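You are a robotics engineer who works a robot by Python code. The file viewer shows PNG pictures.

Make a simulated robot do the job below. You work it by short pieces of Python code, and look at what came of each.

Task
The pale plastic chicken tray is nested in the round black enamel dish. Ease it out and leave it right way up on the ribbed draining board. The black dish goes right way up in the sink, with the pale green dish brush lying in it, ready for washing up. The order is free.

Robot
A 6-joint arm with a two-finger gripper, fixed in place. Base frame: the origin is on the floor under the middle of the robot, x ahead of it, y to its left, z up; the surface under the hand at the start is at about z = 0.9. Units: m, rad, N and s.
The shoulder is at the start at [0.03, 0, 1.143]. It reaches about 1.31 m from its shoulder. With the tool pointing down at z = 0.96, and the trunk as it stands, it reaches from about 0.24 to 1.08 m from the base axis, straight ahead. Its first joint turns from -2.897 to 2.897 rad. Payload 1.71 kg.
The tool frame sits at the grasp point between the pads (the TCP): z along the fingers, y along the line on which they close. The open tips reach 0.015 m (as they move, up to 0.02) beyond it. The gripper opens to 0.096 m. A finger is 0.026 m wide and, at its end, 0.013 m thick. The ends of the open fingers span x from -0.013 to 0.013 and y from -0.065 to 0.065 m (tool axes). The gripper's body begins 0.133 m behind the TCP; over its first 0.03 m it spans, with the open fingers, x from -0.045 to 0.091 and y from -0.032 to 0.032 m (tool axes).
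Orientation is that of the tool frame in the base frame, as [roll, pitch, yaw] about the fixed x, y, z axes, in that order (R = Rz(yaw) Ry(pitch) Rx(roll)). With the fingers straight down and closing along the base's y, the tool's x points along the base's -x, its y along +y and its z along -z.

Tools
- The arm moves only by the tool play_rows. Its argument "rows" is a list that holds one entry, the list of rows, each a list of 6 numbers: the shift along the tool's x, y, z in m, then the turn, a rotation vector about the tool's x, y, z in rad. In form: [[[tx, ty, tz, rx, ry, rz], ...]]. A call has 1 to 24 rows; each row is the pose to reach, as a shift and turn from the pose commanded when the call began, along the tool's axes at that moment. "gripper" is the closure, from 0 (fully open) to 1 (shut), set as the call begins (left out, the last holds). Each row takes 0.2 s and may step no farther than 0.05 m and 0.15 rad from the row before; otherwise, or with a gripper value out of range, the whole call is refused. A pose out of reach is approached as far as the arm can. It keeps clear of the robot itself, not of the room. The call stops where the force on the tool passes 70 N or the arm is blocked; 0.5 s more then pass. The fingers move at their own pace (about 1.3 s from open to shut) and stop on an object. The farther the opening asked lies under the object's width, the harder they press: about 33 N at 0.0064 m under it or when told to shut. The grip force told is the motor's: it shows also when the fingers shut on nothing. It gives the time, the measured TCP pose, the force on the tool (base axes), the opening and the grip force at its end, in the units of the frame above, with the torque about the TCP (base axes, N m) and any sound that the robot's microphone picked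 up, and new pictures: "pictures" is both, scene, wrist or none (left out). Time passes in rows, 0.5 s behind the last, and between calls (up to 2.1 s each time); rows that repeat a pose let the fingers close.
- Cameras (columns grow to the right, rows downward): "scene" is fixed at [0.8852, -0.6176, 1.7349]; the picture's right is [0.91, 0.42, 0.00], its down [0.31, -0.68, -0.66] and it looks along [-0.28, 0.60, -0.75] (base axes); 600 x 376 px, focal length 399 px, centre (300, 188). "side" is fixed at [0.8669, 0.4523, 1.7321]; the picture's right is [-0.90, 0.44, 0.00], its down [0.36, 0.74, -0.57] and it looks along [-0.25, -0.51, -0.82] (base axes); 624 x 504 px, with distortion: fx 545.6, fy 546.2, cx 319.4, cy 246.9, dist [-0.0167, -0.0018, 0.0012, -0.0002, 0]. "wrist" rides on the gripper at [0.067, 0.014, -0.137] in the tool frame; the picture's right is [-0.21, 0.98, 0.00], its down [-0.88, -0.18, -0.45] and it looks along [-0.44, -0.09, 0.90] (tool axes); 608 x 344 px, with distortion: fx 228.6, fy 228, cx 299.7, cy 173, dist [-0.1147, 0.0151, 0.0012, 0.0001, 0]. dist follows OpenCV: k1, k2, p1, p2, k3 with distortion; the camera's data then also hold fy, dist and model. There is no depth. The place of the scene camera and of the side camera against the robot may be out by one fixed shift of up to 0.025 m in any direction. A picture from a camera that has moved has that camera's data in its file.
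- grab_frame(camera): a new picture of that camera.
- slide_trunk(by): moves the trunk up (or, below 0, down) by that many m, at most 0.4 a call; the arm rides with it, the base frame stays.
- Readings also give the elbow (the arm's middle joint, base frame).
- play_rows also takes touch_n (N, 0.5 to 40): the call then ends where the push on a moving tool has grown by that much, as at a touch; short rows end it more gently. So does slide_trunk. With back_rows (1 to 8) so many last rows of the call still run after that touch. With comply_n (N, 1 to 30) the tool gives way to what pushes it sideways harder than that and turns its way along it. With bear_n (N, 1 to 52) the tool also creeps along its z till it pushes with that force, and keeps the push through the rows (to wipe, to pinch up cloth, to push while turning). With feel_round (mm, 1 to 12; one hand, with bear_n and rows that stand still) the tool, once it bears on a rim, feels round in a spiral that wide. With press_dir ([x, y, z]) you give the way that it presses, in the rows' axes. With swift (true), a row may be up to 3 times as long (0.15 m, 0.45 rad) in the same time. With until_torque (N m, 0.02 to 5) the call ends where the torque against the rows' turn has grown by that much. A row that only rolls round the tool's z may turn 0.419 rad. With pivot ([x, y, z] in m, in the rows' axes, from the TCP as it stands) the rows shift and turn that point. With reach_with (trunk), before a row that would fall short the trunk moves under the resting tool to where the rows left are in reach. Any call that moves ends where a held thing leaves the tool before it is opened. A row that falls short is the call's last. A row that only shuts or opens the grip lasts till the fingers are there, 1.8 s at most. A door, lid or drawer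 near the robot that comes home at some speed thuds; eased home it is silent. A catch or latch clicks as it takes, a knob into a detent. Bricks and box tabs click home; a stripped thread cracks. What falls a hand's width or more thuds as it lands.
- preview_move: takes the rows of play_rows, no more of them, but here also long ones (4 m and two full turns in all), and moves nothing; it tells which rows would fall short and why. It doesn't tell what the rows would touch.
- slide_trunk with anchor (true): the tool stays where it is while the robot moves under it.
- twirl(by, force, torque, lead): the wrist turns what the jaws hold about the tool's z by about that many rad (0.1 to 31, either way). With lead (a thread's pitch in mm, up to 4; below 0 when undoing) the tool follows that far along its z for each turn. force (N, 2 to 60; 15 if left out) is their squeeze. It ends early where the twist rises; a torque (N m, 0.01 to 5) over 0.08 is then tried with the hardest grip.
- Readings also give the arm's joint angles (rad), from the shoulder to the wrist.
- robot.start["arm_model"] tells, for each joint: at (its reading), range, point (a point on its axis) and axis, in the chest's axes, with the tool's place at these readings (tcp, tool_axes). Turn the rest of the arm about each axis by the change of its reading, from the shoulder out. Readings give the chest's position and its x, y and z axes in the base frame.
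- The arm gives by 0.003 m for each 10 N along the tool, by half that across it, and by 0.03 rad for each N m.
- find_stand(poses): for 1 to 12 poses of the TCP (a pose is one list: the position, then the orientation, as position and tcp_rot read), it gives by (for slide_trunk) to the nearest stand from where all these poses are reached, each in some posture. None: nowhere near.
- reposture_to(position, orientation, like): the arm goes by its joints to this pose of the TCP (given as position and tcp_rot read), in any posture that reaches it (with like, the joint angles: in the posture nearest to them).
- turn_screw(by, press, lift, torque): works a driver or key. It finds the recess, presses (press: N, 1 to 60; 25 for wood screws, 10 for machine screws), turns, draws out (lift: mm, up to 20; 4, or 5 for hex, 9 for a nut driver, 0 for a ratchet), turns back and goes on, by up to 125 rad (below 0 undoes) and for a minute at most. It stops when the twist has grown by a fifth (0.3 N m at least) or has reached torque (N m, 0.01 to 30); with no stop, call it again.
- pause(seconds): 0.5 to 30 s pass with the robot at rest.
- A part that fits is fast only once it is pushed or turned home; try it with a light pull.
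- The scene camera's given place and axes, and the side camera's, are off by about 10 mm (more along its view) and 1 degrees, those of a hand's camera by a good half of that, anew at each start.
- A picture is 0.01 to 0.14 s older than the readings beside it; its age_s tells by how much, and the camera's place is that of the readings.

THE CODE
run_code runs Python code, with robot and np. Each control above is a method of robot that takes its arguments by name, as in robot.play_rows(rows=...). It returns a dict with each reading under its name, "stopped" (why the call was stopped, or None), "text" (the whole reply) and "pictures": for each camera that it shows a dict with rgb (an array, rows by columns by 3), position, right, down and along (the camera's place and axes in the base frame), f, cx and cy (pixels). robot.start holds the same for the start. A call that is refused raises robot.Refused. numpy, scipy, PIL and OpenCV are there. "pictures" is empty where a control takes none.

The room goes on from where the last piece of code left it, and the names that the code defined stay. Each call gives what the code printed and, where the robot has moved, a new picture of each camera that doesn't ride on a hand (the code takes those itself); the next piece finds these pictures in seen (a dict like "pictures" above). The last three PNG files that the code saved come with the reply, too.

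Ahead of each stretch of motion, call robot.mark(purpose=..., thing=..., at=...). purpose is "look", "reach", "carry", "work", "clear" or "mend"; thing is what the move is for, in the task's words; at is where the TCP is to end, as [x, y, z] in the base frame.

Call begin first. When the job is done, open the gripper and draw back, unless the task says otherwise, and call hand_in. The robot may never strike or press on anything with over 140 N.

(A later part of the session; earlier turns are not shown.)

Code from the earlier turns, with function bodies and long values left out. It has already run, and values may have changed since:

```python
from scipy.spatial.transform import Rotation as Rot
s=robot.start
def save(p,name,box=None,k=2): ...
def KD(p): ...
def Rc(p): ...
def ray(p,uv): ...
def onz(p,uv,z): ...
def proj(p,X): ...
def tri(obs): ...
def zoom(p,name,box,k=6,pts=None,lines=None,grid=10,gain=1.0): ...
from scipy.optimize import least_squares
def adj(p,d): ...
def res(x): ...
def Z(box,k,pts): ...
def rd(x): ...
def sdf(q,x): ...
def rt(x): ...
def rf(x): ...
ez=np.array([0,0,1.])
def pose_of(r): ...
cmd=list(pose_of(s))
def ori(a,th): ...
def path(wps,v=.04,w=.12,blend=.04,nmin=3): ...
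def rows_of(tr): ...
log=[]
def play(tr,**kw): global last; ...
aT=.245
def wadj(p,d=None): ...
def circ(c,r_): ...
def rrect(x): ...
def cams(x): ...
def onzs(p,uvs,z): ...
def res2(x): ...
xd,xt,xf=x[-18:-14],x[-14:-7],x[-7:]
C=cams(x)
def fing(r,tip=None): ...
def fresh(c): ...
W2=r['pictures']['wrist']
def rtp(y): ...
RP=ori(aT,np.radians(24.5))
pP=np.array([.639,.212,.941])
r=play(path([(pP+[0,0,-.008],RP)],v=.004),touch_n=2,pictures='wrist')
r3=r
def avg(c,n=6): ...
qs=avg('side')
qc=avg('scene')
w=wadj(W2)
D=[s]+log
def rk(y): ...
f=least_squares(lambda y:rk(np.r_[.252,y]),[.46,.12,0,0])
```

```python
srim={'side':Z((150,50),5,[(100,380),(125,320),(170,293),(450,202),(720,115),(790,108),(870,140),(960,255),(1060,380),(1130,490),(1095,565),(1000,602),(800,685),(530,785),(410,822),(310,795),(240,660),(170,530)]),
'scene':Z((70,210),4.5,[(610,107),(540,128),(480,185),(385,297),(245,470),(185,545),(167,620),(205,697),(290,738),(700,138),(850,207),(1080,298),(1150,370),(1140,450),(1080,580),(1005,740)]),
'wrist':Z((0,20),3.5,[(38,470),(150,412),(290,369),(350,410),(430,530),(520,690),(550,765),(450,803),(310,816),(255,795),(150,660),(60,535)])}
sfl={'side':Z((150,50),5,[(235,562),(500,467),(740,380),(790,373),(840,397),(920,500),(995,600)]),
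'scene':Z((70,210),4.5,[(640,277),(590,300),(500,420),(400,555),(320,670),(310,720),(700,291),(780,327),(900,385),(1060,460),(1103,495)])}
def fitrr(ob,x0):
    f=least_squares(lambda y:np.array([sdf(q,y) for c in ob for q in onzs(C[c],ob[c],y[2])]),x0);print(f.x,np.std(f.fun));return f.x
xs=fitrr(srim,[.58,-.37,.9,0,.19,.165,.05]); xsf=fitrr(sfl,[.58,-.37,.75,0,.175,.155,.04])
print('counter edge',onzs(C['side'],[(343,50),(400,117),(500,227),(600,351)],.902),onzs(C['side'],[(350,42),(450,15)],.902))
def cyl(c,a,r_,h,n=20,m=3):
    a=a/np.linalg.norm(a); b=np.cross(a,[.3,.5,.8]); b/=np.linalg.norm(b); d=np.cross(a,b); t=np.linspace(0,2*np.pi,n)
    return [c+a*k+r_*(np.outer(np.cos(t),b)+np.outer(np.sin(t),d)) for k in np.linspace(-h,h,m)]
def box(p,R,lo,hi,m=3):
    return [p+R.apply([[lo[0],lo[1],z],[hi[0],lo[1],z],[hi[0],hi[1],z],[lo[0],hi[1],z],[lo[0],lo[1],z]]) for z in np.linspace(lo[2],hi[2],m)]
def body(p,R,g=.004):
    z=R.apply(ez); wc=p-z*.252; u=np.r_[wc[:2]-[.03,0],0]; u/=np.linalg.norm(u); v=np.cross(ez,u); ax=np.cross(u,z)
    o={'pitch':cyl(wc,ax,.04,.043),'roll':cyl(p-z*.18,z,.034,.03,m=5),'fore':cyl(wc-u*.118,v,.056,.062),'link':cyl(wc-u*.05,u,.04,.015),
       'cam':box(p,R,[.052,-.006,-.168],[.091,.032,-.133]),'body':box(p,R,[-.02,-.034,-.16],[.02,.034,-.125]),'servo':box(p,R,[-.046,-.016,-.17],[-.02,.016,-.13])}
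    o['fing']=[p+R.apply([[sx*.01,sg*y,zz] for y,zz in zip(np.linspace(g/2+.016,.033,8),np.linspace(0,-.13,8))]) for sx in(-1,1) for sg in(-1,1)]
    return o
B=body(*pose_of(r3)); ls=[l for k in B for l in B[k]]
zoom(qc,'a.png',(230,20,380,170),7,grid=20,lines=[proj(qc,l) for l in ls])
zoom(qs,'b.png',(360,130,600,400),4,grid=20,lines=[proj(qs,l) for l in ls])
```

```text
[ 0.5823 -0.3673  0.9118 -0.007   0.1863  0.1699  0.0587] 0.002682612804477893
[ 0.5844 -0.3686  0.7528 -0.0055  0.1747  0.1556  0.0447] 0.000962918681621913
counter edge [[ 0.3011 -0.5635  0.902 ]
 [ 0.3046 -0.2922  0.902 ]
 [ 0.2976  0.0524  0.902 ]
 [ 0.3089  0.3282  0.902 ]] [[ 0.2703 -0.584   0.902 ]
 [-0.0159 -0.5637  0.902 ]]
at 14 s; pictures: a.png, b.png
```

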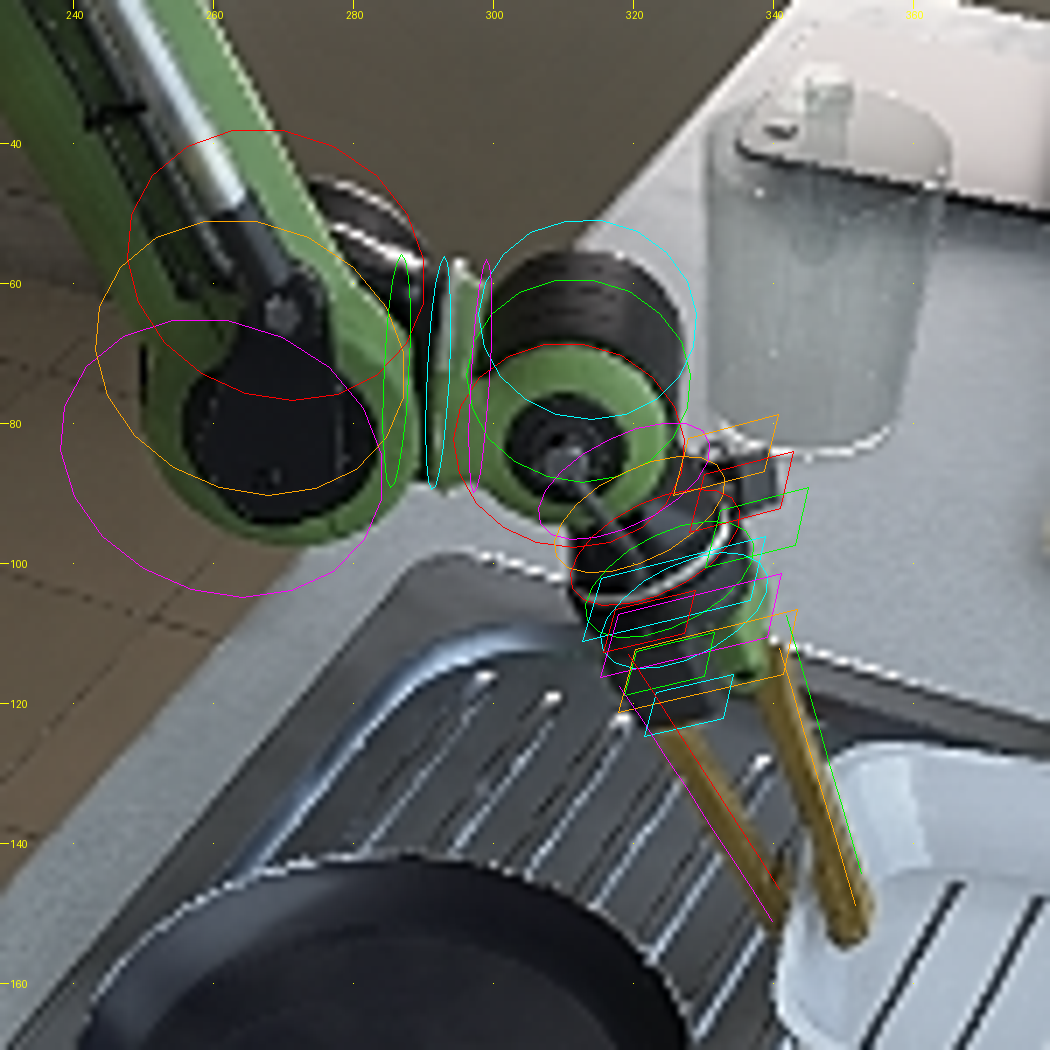

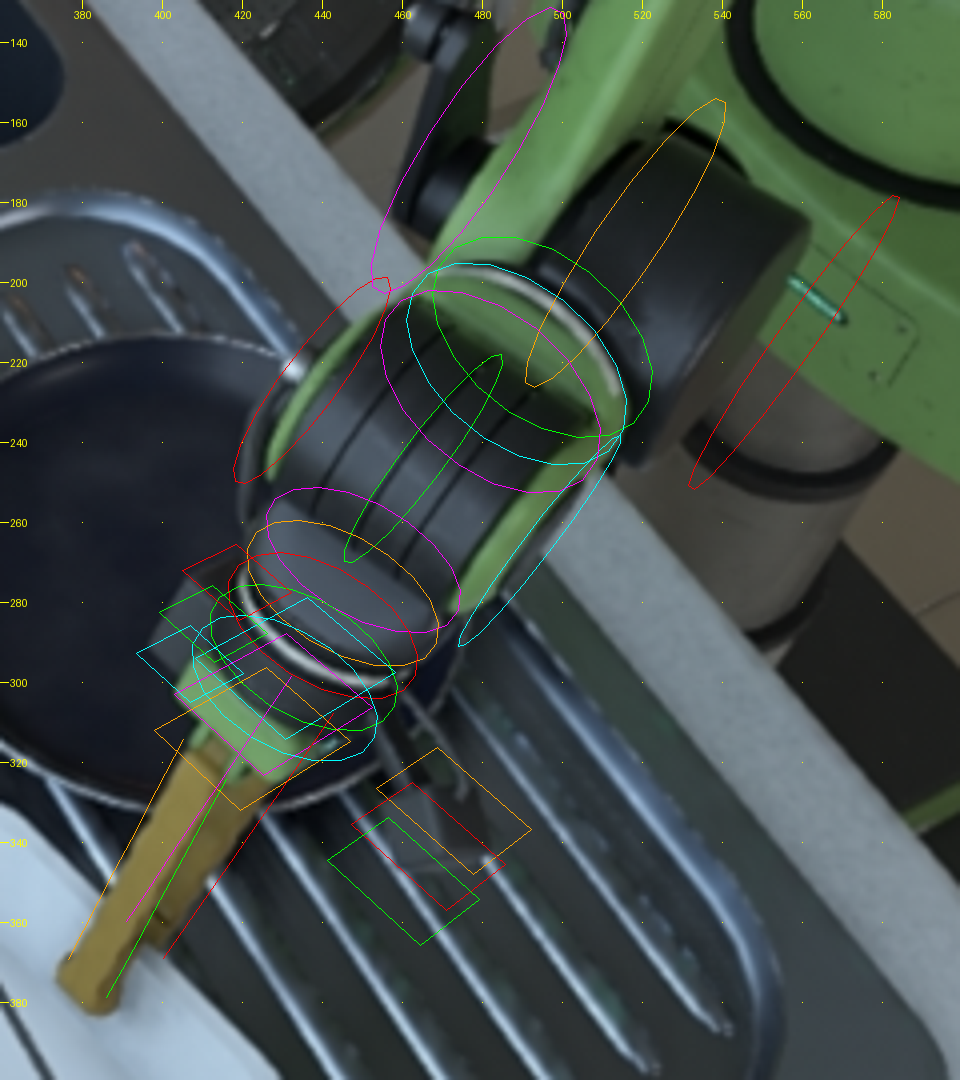

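```python
def body(p,R,g=.004):
    z=R.apply(ez); wc=p-z*.252; u=np.r_[wc[:2]-[.03,0],0]; u/=np.linalg.norm(u); v=np.cross(ez,u); ax=np.cross(u,z)
    o={'pitch':cyl(wc,ax,.037,.04),'roll':cyl(p-z*.185,z,.034,.03,m=7),'fore':cyl(wc-u*.107,v,.051,.055),'link':cyl(wc-u*.05,u,.04,.015),
       'cam':box(p,R,[.052,-.004,-.168],[.091,.032,-.133]),'body':box(p,R,[-.017,-.032,-.16],[.017,.032,-.13],m=5),'servo':box(p,R,[-.046,-.016,-.17],[-.02,.016,-.13])}
    o['fing']=[p+R.apply([[sx*.01,sg*y,zz] for y,zz in zip(np.linspace(g/2+.016,.03,8),np.linspace(0,-.13,8))]) for sx in(-1,1) for sg in(-1,1)]
    return o
def sdfv(Q,c,h,r_):
    l=np.abs(Q[:,:2]-c)-h+r_; return np.linalg.norm(np.maximum(l,0),axis=1)+np.minimum(l.max(1),0)-r_
ZR,ZF=.906,.749
def sinkclr(Q):
    t=np.clip((Q[:,2]-ZF)/(ZR-ZF),0,1)
    dh=-(t*sdfv(Q,[.5835,-.368],[.187,.167],.057)+(1-t)*sdfv(Q,[.584,-.3685],[.175,.1555],.045)); dz=Q[:,2]-ZR
    return np.where((dh>0)&(dz>0),np.hypot(dh,dz),np.maximum(dh,dz))
flip=Rot.from_euler('z',np.pi)
def place(cxy,a,inc,lev,fl):
    Rd=Rot.from_euler('ZY',[a,inc]); c=np.r_[cxy,ZF+.104*np.sin(inc)]
    p=c+Rd.apply([-.123,0,.03]); R=ori(a,lev-inc)
    return p,(R*flip if fl else R),c+Rd.apply(circ([0,0,.03],.126))
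def clr(cxy,a,inc,lev,fl,full=False):
    p,R,rim=place(cxy,a,inc,lev,fl); B=body(p,R,.02)
    d={k:sinkclr(np.vstack(B[k])).min() for k in B}; d['dish']=sinkclr(rim).min()
    return {k:round(float(v),3) for k,v in d.items()} if full else min(d.values())
from scipy.optimize import minimize
for lev,inc in[(40,0),(40,3),(40,6),(35,0),(35,3)]:
  for fl in(0,1):
    out=[]
    for a in range(-60,61,10):
        aa=np.radians(a); f=minimize(lambda c:-clr(c,aa,np.radians(inc),np.radians(lev),fl),[.62,-.368+.02*np.sin(aa)],method='Nelder-Mead',options=dict(xatol=5e-4,fatol=2e-4))
        out.append((a,int(round(-f.fun*1000))))
    print(lev,inc,fl,out)
```

```text
40 0 0 [(-60, -16), (-50, -14), (-40, -7), (-30, 1), (-20, -7), (-10, -10), (0, -12), (10, -10), (20, -7), (30, -1), (40, 0), (50, -7), (60, -15)]
40 0 1 [(-60, -15), (-50, -7), (-40, -9), (-30, -15), (-20, -17), (-10, -15), (0, -12), (10, -10), (20, -7), (30, -5), (40, -19), (50, -25), (60, -46)]
40 3 0 [(-60, -11), (-50, -9), (-40, -2), (-30, 6), (-20, 1), (-10, -3), (0, -4), (10, -3), (20, 1), (30, 3), (40, 7), (50, -2), (60, -9)]
40 3 1 [(-60, -9), (-50, -2), (-40, -2), (-30, -7), (-20, -9), (-10, -7), (0, -4), (10, -3), (20, 1), (30, 0), (40, -13), (50, -28), (60, -28)]
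40 6 0 [(-60, -2), (-50, 5), (-40, 5), (-30, 11), (-20, 8), (-10, 5), (0, 5), (10, 5), (20, 8), (30, 11), (40, 14), (50, 5), (60, -3)]
40 6 1 [(-60, -2), (-50, 5), (-40, 3), (-30, 0), (-20, -1), (-10, 1), (0, 4), (10, 5), (20, 8), (30, -11), (40, -11), (50, -11), (60, -11)]
35 0 0 [(-60, -12), (-50, -8), (-40, -4), (-30, 7), (-20, 0), (-10, -3), (0, -4), (10, -3), (20, 0), (30, 4), (40, 7), (50, -1), (60, -10)]
35 0 1 [(-60, -10), (-50, -1), (-40, -4), (-30, -8), (-20, -8), (-10, -8), (0, -4), (10, -3), (20, 0), (30, -2), (40, -12), (50, -21), (60, -36)]
35 3 0 [(-60, -4), (-50, -4), (-40, 1), (-30, 11), (-20, 7), (-10, 4), (0, 3), (10, 4), (20, 7), (30, 11), (40, 12), (50, 4), (60, -4)]
35 3 1 [(-60, -3), (-50, 4), (-40, 2), (-30, -3), (-20, -4), (-10, -2), (0, 3), (10, 4), (20, 7), (30, 2), (40, -7), (50, -19), (60, -19)]
at 14 s; pictures: none, as the robot has not moved
```

```python
for inc in (5,7):
  for a in (-35,-30,-25,30,34,37,40,43):
    aa=np.radians(a); f=minimize(lambda c:-clr(c,aa,np.radians(inc),np.radians(40),0),[.62,-.368+.02*np.sin(aa)],method='Nelder-Mead',options=dict(xatol=2e-4,fatol=1e-4))
    print(inc,a,f.x,clr(f.x,aa,np.radians(inc),np.radians(40),0,True))
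print('recess edge',onzs(C['side'],[(440,220),(480,272),(520,322)],.904),onzs(C['side'],[(430,218),(510,322)],.892))
def L6(p,R): return list(map(float,np.r_[p,R.as_euler('xyz')]))
aD=np.radians(42); uD=np.array([np.cos(aD),np.sin(aD),0]); RD=ori(aD,np.radians(38)); gD=np.r_[xd[:2],.922]-uD*.1226
pS,RS,_=place([.618,-.354],np.radians(37),np.radians(6),np.radians(40),0)
poses={'dish':L6(gD,RD),'mid':L6([.48,-.25,.98],RD),'sink':L6(pS,RS),'brush':L6([1.013,.04,.975],ori(.06,0)),'brushup':L6([1.0,.04,1.08],ori(.06,0)),'brushsink':L6([.59,-.36,.77],ori(0,.2))}
for k in poses: print(k,np.array(poses[k]),robot.find_stand(poses=[poses[k]])['text'])
print(robot.find_stand(poses=list(poses.values()))['text'])
print('LED',tri([(C['scene'],(182.5,137)),(C['side'],(563,203))]))
```

```text
5 -35 [ 0.6099 -0.3945] {'pitch': 0.062, 'roll': 0.013, 'fore': 0.048, 'link': 0.059, 'cam': 0.004, 'body': 0.01, 'servo': 0.01, 'fing': 0.027, 'dish': 0.004}
5 -30 [ 0.6209 -0.3894] {'pitch': 0.06, 'roll': 0.014, 'fore': 0.048, 'link': 0.059, 'cam': 0.01, 'body': 0.011, 'servo': 0.013, 'fing': 0.028, 'dish': 0.01}
5 -25 [ 0.6252 -0.3806] {'pitch': 0.057, 'roll': 0.011, 'fore': 0.048, 'link': 0.059, 'cam': 0.013, 'body': 0.008, 'servo': 0.012, 'fing': 0.024, 'dish': 0.008}
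5 30 [ 0.6241 -0.3599] {'pitch': 0.046, 'roll': 0.016, 'fore': 0.049, 'link': 0.06, 'cam': 0.009, 'body': 0.014, 'servo': 0.027, 'fing': 0.031, 'dish': 0.009}
5 34 [ 0.6231 -0.3544] {'pitch': 0.046, 'roll': 0.022, 'fore': 0.049, 'link': 0.06, 'cam': 0.01, 'body': 0.021, 'servo': 0.021, 'fing': 0.038, 'dish': 0.01}
5 37 [ 0.622  -0.3561] {'pitch': 0.046, 'roll': 0.023, 'fore': 0.049, 'link': 0.06, 'cam': 0.011, 'body': 0.021, 'servo': 0.012, 'fing': 0.038, 'dish': 0.011}
5 40 [ 0.6196 -0.3494] {'pitch': 0.046, 'roll': 0.021, 'fore': 0.049, 'link': 0.06, 'cam': 0.012, 'body': 0.02, 'servo': 0.011, 'fing': 0.036, 'dish': 0.011}
5 43 [ 0.6223 -0.3465] {'pitch': 0.046, 'roll': 0.016, 'fore': 0.049, 'link': 0.06, 'cam': 0.017, 'body': 0.015, 'servo': 0.008, 'fing': 0.031, 'dish': 0.008}
7 -35 [ 0.62   -0.3795] {'pitch': 0.073, 'roll': 0.031, 'fore': 0.061, 'link': 0.072, 'cam': 0.01, 'body': 0.029, 'servo': 0.028, 'fing': 0.042, 'dish': 0.013}
7 -30 [ 0.6187 -0.3857] {'pitch': 0.073, 'roll': 0.022, 'fore': 0.061, 'link': 0.072, 'cam': 0.013, 'body': 0.019, 'servo': 0.023, 'fing': 0.031, 'dish': 0.013}
7 -25 [ 0.6193 -0.3785] {'pitch': 0.07, 'roll': 0.017, 'fore': 0.061, 'link': 0.072, 'cam': 0.016, 'body': 0.013, 'servo': 0.02, 'fing': 0.024, 'dish': 0.013}
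7 30 [ 0.6193 -0.3683] {'pitch': 0.059, 'roll': 0.022, 'fore': 0.061, 'link': 0.072, 'cam': 0.013, 'body': 0.02, 'servo': 0.026, 'fing': 0.032, 'dish': 0.013}
7 34 [ 0.6187 -0.3585] {'pitch': 0.059, 'roll': 0.028, 'fore': 0.061, 'link': 0.072, 'cam': 0.014, 'body': 0.026, 'servo': 0.025, 'fing': 0.038, 'dish': 0.014}
7 37 [ 0.6178 -0.3572] {'pitch': 0.059, 'roll': 0.03, 'fore': 0.061, 'link': 0.072, 'cam': 0.015, 'body': 0.028, 'servo': 0.019, 'fing': 0.04, 'dish': 0.015}
7 40 [ 0.6164 -0.354 ] {'pitch': 0.059, 'roll': 0.026, 'fore': 0.061, 'link': 0.072, 'cam': 0.016, 'body': 0.024, 'servo': 0.016, 'fing': 0.035, 'dish': 0.016}
7 43 [ 0.6166 -0.3509] {'pitch': 0.059, 'roll': 0.022, 'fore': 0.061, 'link': 0.072, 'cam': 0.019, 'body': 0.019, 'servo': 0.012, 'fing': 0.03, 'dish': 0.012}
recess edge [[ 0.389  -0.0122  0.904 ]
 [ 0.3917  0.1171  0.904 ]
 [ 0.3915  0.2279  0.904 ]] [[ 0.3964 -0.032   0.892 ]
 [ 0.3996  0.2168  0.892 ]]
dish [ 0.4235 -0.0227  0.922   2.4784  0.      2.3038] by: -0.2
mid [ 0.48   -0.25    0.98    2.4784  0.      2.3038] by: 0.0
sink [ 0.5228 -0.4257  0.8026  2.5482  0.      2.2166] by: 0.0
brush [ 1.013   0.04    0.975  -3.1416  0.      1.6308] by: 0.0
brushup [ 1.      0.04    1.08   -3.1416  0.      1.6308] by: 0.0
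brushsink [ 0.59   -0.36    0.77    2.9416  0.      1.5708] by: 0.0
by: None
LED (array([0.1599, 0.065 , 0.9081]), [0.0007, 0.0007])
at 14 s; pictures: scene, side
```

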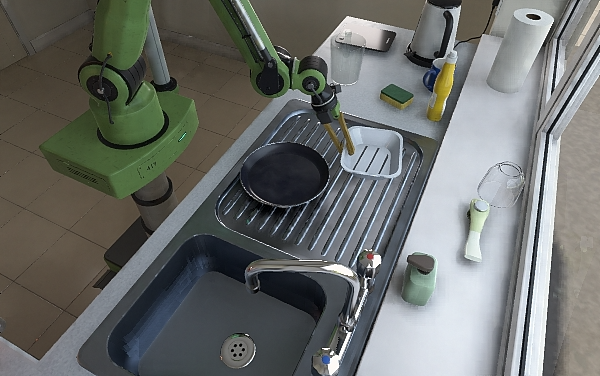

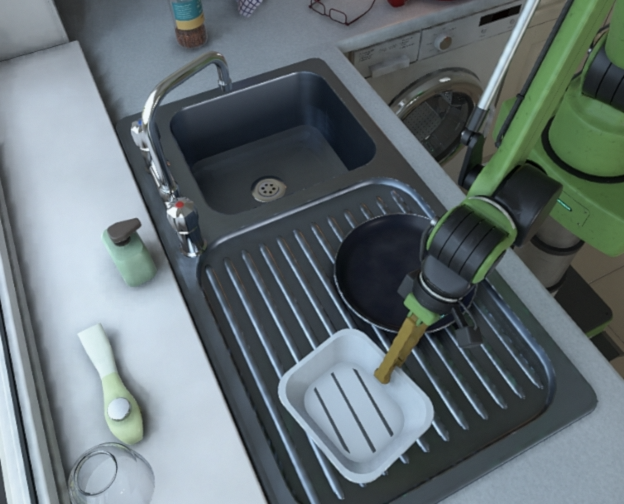

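```python
aD=np.radians(68); uD=np.array([np.cos(aD),np.sin(aD),0]); RD=ori(aD,np.radians(38)); gD=np.r_[xd[:2],.922]-uD*.1226
preD=gD-RD.apply([0,0,.045])
out=cmd[0]-RP.apply([0,0,.075])
tr=path([(out,RP),(gD-RD.apply([0,0,.10]),RD),(preD,RD)],v=.035,blend=.03)
print(gD,preD,len(tr)); print(np.array([p for p,_ in tr]))
print(robot.preview_move(rows=rows_of(tr+[(gD,RD),(gD-[0,0,.01],RD)]))['text'])
```

```text
[ 0.4687 -0.0543  0.922 ] [ 0.4583 -0.08    0.9575] 16
[[ 0.6343  0.2108  0.9485]
 [ 0.625   0.2085  0.9696]
 [ 0.6108  0.2006  0.9959]
 [ 0.5955  0.1786  1.0057]
 [ 0.5796  0.1478  1.0053]
 [ 0.5636  0.117   1.0047]
 [ 0.5477  0.0862  1.0042]
 [ 0.5318  0.0554  1.0037]
 [ 0.5159  0.0246  1.0031]
 [ 0.5    -0.0062  1.0026]
 [ 0.484  -0.037   1.0021]
 [ 0.4681 -0.0678  1.0016]
 [ 0.454  -0.0948  0.999 ]
 [ 0.4511 -0.098   0.9839]
 [ 0.4556 -0.0866  0.9666]
 [ 0.4583 -0.08    0.9575]]
would fall short: row 17, 18 (row 17: joint 3 at its end (1 is at the shoulder); short by 0.017 m and 0.0 rad; the last pose is in reach with the trunk moved by -0.05 m; with reach_with the robot looks for a place from which the rows are in reach)
at 14 s; pictures: scene, side
```

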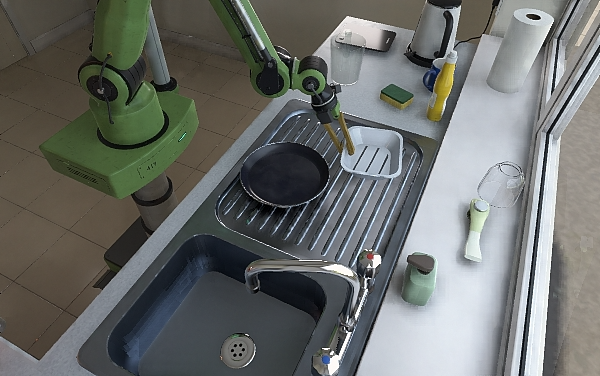

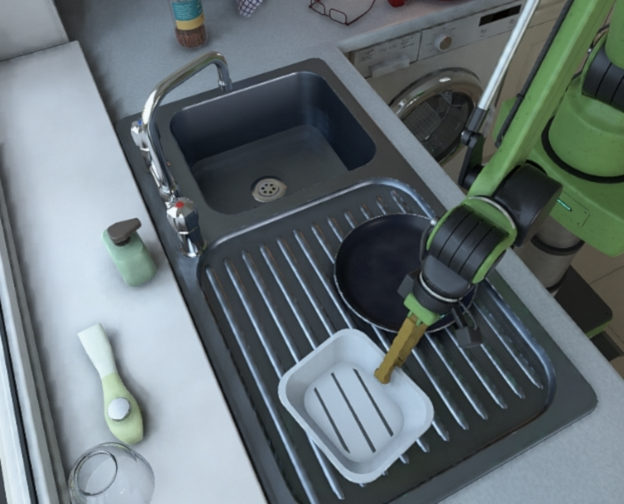

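```python
for a in (76,82,88,94):
    aD=np.radians(a); uD=np.array([np.cos(aD),np.sin(aD),0]); RD=ori(aD,np.radians(38)); gD=np.r_[xd[:2],.922]-uD*.1226
    preD=gD-RD.apply([0,0,.045])
    print(a,robot.preview_move(rows=rows_of([(out,RP),(preD,RD),(gD,RD),(gD-[0,0,.01],RD),(gD+[0,0,.06],ori(aD,.76)),(pS+[-.01,0,.18],RS),(pS,RS),(pS-[0,0,.025],ori(np.radians(37),.7))]))['text'])
```

```text
76 would fall short: row 4 (row 4: joint 3 at its end (1 is at the shoulder); short by 0.007 m and 0.0 rad; another posture of the arm reaches the last pose; with reach_with the robot looks for a place from which the rows are in reach)
82 every row is in reach
88 every row is in reach
94 every row is in reach
at 14 s; pictures: scene, side
```

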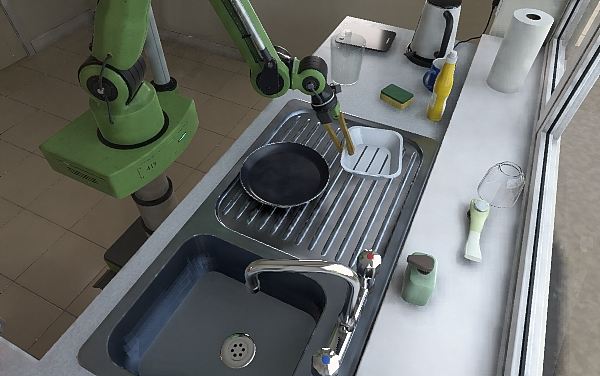

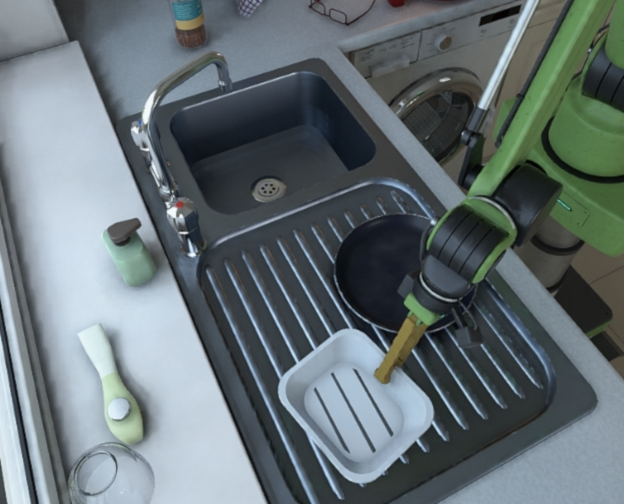

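```python
aD=np.radians(90); uD=np.array([0,1.,0]); RD=ori(aD,np.radians(38)); gD=np.r_[xd[:2],.922]-uD*.1226; preD=gD-RD.apply([0,0,.042])
robot.mark(purpose='clear',thing='pale plastic chicken tray',at=list(map(float,out)))
r=play([tuple(cmd)],gripper=.73)
robot.mark(purpose='reach',thing='round black enamel dish',at=list(map(float,gD)))
r=play(path([(out,RP),(gD-RD.apply([0,0,.075]),RD),(preD,RD)],v=.035,blend=.03),pictures='wrist'); r4=r
W4=r['pictures']['wrist']; w=wadj(W4)
zoom(w,'a.png',(150,0,520,300),3,gain=1.4,grid=20,lines=[proj(w,circ(xd,xd[3]))]+[proj(w,l) for l in fing(r)[:4]])
```

```text
time: 14.2
position: [0.638, 0.2099, 0.9384]
tcp_rot: [2.711, 0.001, 1.818]
wrist_force: [0.1, 0.0, 1.0]
mean force: [-0.07, -0.62, 0.25]
ft_torque: [-0.02, 0.02, 0.01]
grip_width: 0.0258
finger_force: 0.1
joint angles: [-0.363, 0.456, 0.0, 2.69, -0.061, 1.131, 1.698]
elbow: [0.2372, 0.0767, 1.5935]
joints allow a turn about the tool's z of: [1.222, -4.712]
trunk travel left (down, up): [-0.31, 0.08]
chest position: [0.0181, 0.0, 1.1424]
chest axes: [[0.9999, 0.0, -0.0157], [0.0, 1.0, 0.0], [0.0157, 0.0, 0.9999]]
stopped None rows 1 cmd [0.639 0.212 0.938] [2.714  0.     1.8158]
time: 18.7
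position: [0.5143, -0.0918, 0.9535]
tcp_rot: [2.478, -0.004, 3.141]
wrist_force: [0.9, -0.5, -0.4]
ft_torque: [0.0, -0.04, 0.0]
grip_width: 0.0258
finger_force: 0.0
joint angles: [0.487, 0.497, 0.0, 2.719, 0.609, 1.854, -0.401]
elbow: [0.2414, -0.1118, 1.5845]
joints allow a turn about the tool's z of: [3.316, -2.618]
trunk travel left (down, up): [-0.31, 0.08]
chest position: [0.0182, -0.0002, 1.1424]
chest axes: [[0.9999, 0.0, -0.0158], [0.0, 1.0, 0.0001], [0.0158, -0.0001, 0.9999]]
stopped None rows 17 cmd [ 0.5146 -0.0891  0.9551] [2.4784 0.     3.1416]
at 19 s; pictures: scene, side, a.png
```

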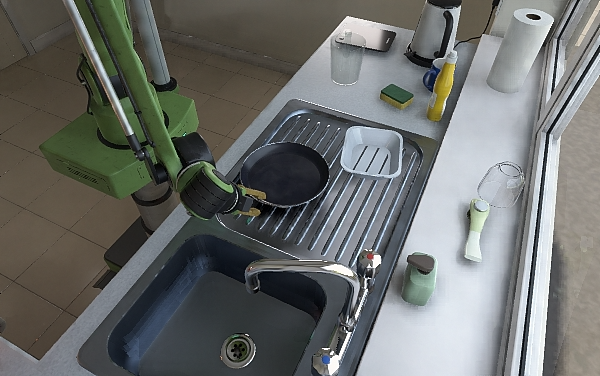

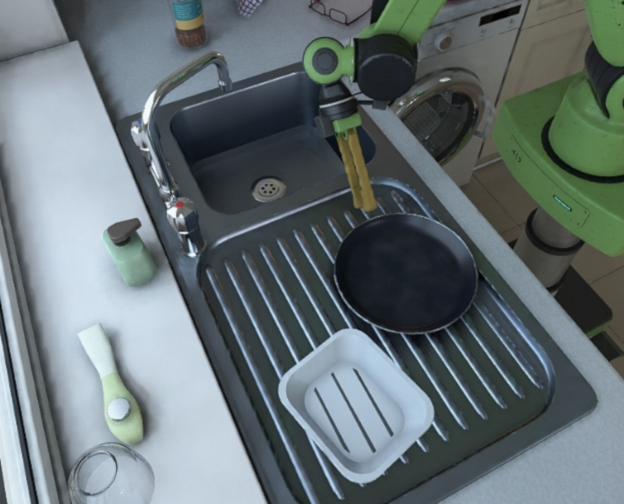

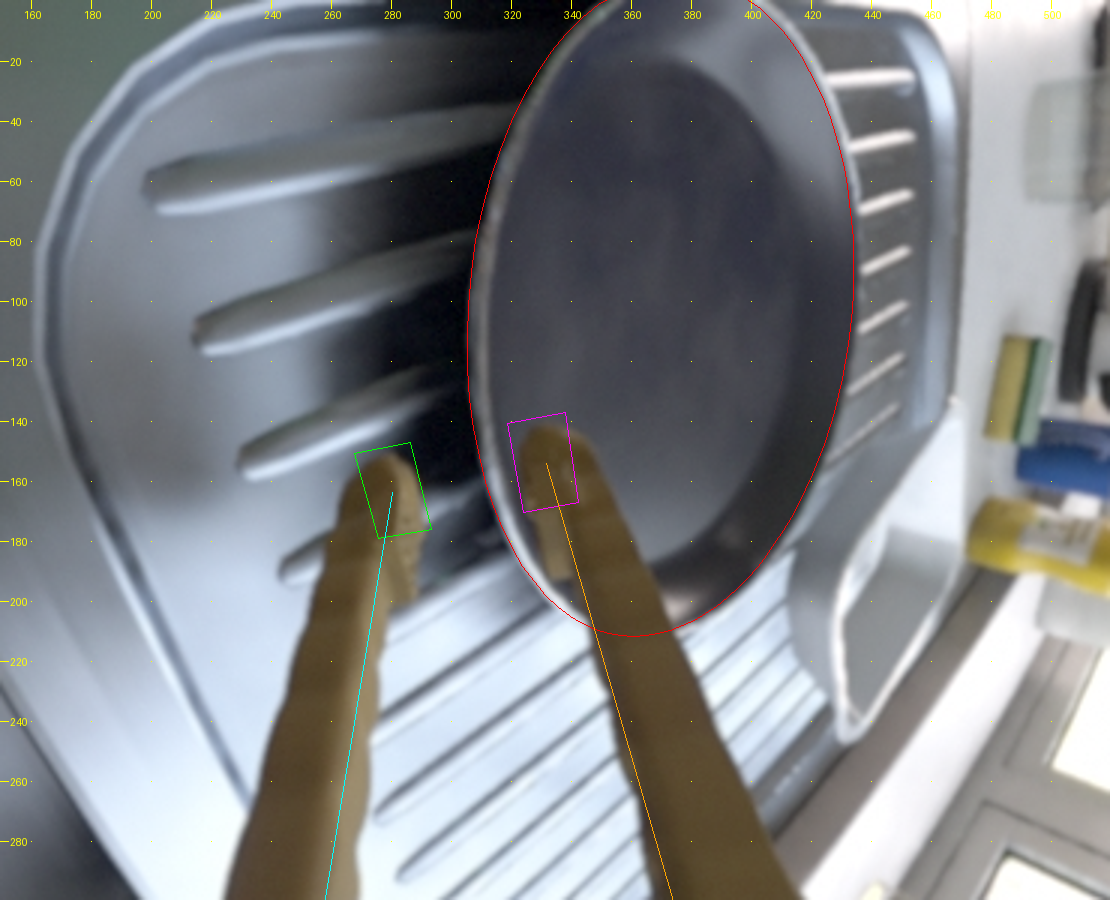

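```python
cmd[0]=cmd[0]+[-.0003,-.0025,-.001]
gD2=gD+RD.apply([0,.0015,.001])
robot.mark(purpose='reach',thing='round black enamel dish',at=list(map(float,gD2)))
tr=path([(gD2-RD.apply([0,0,.026]),RD),(gD2,RD)],v=.02,blend=.005)
r=play(tr,gripper=.82,touch_n=3,pictures='wrist'); r5=r
w=wadj(r['pictures']['wrist'])
zoom(w,'a.png',(200,60,420,260),5,gain=1.4,grid=20,lines=[proj(w,circ(xd,xd[3]))])
```

```text
time: 21.3
position: [0.5139, -0.0625, 0.9269]
tcp_rot: [2.481, -0.003, 3.142]
wrist_force: [-0.9, -0.4, 0.8]
ft_torque: [0.03, -0.01, 0.02]
grip_width: 0.0165
finger_force: 0.0
joint angles: [0.436, 0.55, 0.0, 2.8, 0.618, 1.826, -0.36]
elbow: [0.2667, -0.1068, 1.5672]
joints allow a turn about the tool's z of: [3.316, -2.618]
trunk travel left (down, up): [-0.31, 0.08]
chest position: [0.018, -0.0001, 1.1424]
chest axes: [[0.9999, 0.0, -0.0157], [0.0, 1.0, 0.0], [0.0157, 0.0, 0.9999]]
stopped in row 5: the force on the tool changed by as much as was asked; the commanded pose now lies on the row's line, as far along as the tool got
stopped stopped in row 5: the force on the tool changed by as much as was asked; the commanded pose now lies on the row's line, as far along as the tool got rows 5 cmd [ 0.5139 -0.0625  0.9269] [ 2.481  -0.003  -3.1412]
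at 21 s; pictures: scene, side, a.png
```

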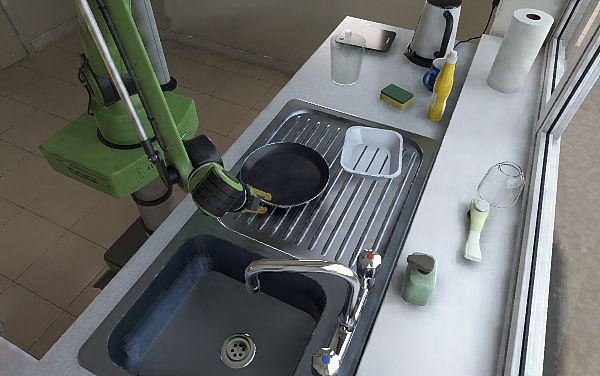

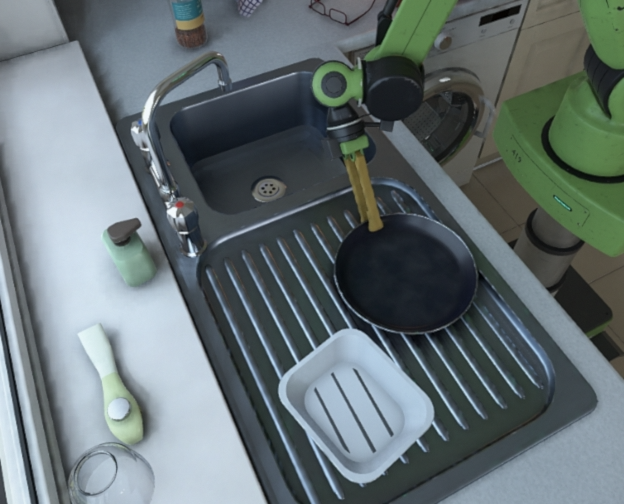

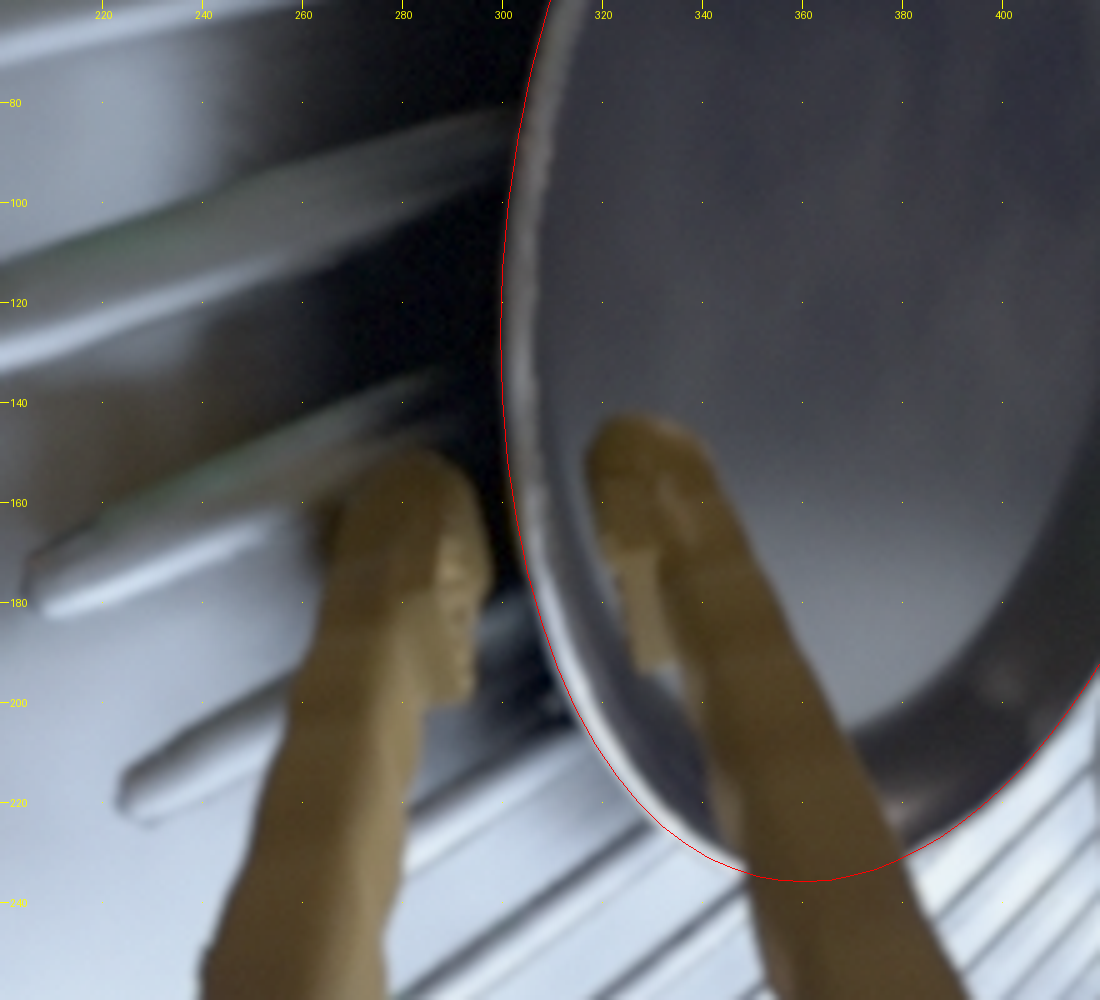

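```python
cmd[1]=RD
r=play([tuple(cmd)],gripper=1,pictures='wrist'); r6=r
w=wadj(r['pictures']['wrist'])
zoom(w,'a.png',(200,0,520,280),3,gain=1.4,grid=20,lines=[proj(w,circ(xd,xd[3]))])
if .0005<r['grip_width']<.009:
    robot.mark(purpose='carry',thing='round black enamel dish',at=list(map(float,pS)))
    r=play(path([(cmd[0]+[0,0,.03],ori(aD,np.radians(42)))],v=.008),pictures='wrist'); r7=r
    w=wadj(r['pictures']['wrist']); zoom(w,'b.png',(200,0,520,280),3,gain=1.4,grid=20)
```

```text
time: 22.2
position: [0.5139, -0.0625, 0.927]
tcp_rot: [2.478, -0.007, 3.138]
wrist_force: [0.4, 1.6, 0.9]
mean force: [0.08, 0.69, 0.56]
ft_torque: [0.0, 0.04, -0.06]
grip_width: 0.0045
finger_force: 31.2
joint angles: [0.436, 0.55, 0.0, 2.8, 0.618, 1.826, -0.356]
elbow: [0.2667, -0.1068, 1.5672]
joints allow a turn about the tool's z of: [3.316, -2.618]
trunk travel left (down, up): [-0.31, 0.08]
chest position: [0.018, 0.0, 1.1424]
chest axes: [[0.9999, 0.0, -0.0157], [0.0, 1.0, 0.0], [0.0157, 0.0, 0.9999]]
stopped None rows 1 cmd [ 0.5139 -0.0625  0.9269] [2.4784 0.     3.1416]
time: 23.8
position: [0.516, -0.0652, 0.9558]
tcp_rot: [2.408, -0.004, -3.14]
wrist_force: [0.5, -0.7, 0.0]
ft_torque: [0.01, 0.01, -0.01]
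grip_width: 0.0073
finger_force: 0.0
joint angles: [0.463, 0.515, 0.0, 2.749, 0.681, 1.866, -0.361]
elbow: [0.2511, -0.1109, 1.5774]
joints allow a turn about the tool's z of: [3.316, -2.618]
trunk travel left (down, up): [-0.31, 0.08]
chest position: [0.0181, -0.0003, 1.1424]
chest axes: [[0.9999, 0.0, -0.0158], [0.0, 1.0, 0.0002], [0.0158, -0.0002, 0.9999]]
stopped None rows 6 cmd [ 0.5139 -0.0625  0.9569] [2.4086 0.     3.1416]
at 24 s; pictures: scene, side, a.png, b.png
```

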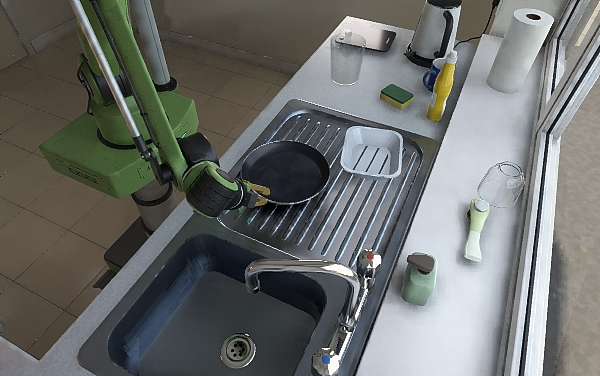

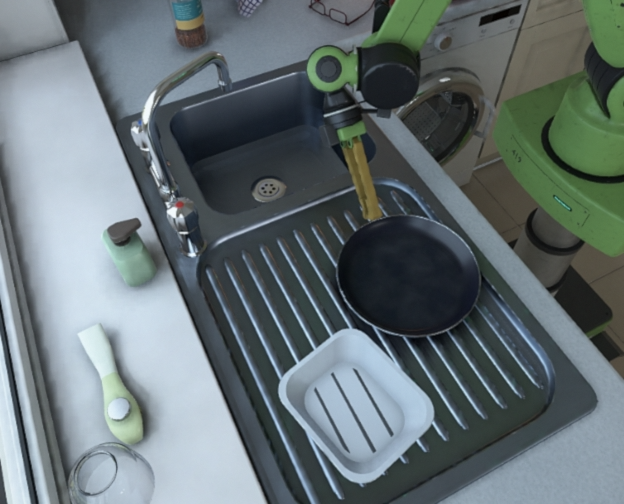

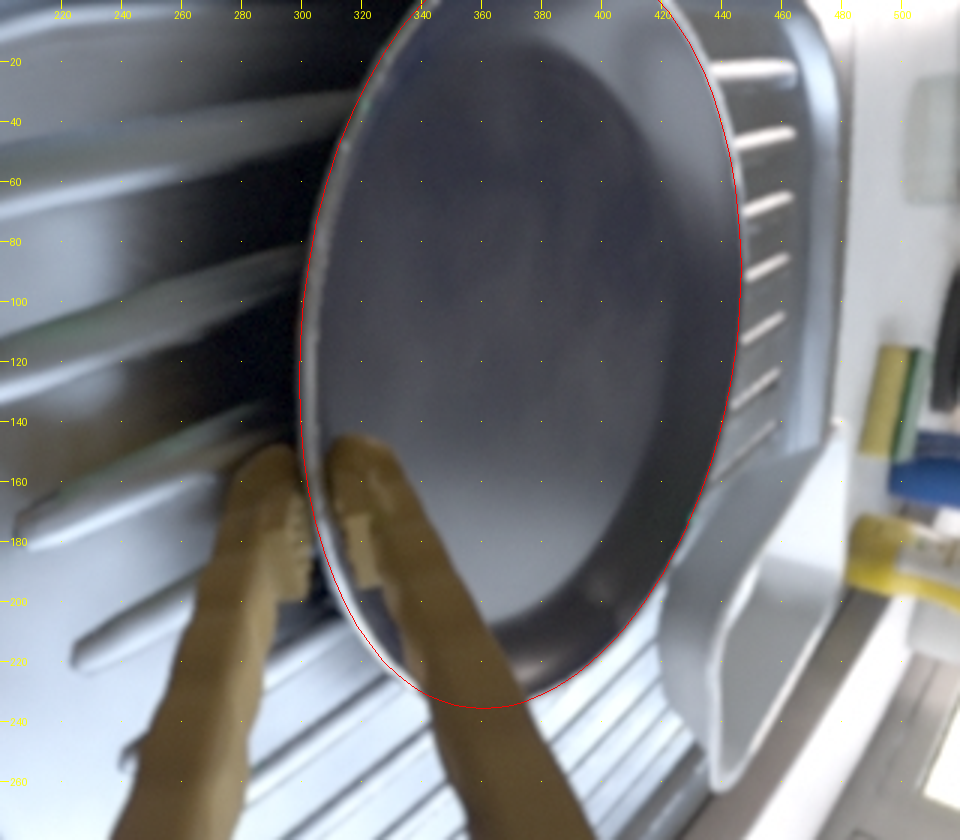

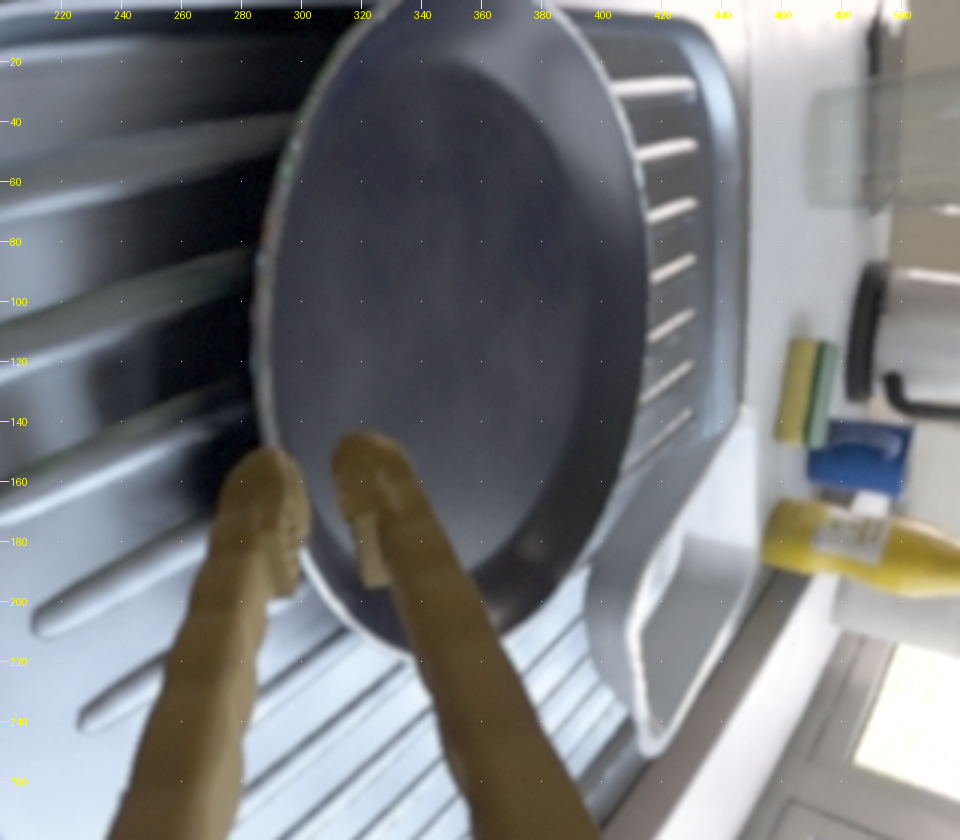

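```python
print(r7['pictures']['wrist']['age_s'], {k:v for k,v in r7.items() if k not in('pictures','text')})
w=avg('wrist'); qs=avg('side'); qc=avg('scene')
zoom(w,'a.png',(200,0,520,280),3,gain=1.4,grid=20,lines=[proj(w,circ(xd,xd[3]))])
zoom(qs,'b.png',(300,100,500,345),5,gain=1.6,grid=20,lines=[proj(qs,circ(xd,xd[3]))])
zoom(wadj(r6['pictures']['wrist']),'c.png',(260,120,360,230),10,gain=1.6,grid=10)
```

```text
0.043 {'stopped': None, 'time': 23.8, 'position': [0.516, -0.0652, 0.9558], 'tcp_rot': [2.408, -0.004, -3.14], 'wrist_force': [0.5, -0.7, 0.0], 'ft_torque': [0.01, 0.01, -0.01], 'grip_width': 0.0073, 'finger_force': 0.0, 'joint angles': [0.463, 0.515, 0.0, 2.749, 0.681, 1.866, -0.361], 'elbow': [0.2511, -0.1109, 1.5774], "joints allow a turn about the tool's z of": [3.316, -2.618], 'trunk travel left (down, up)': [-0.31, 0.08], 'chest position': [0.0181, -0.0003, 1.1424], 'chest axes': [[0.9999, 0.0, -0.0158], [0.0, 1.0, 0.0002], [0.0158, -0.0002, 0.9999]]}
at 24 s; pictures: a.png, b.png, c.png
```

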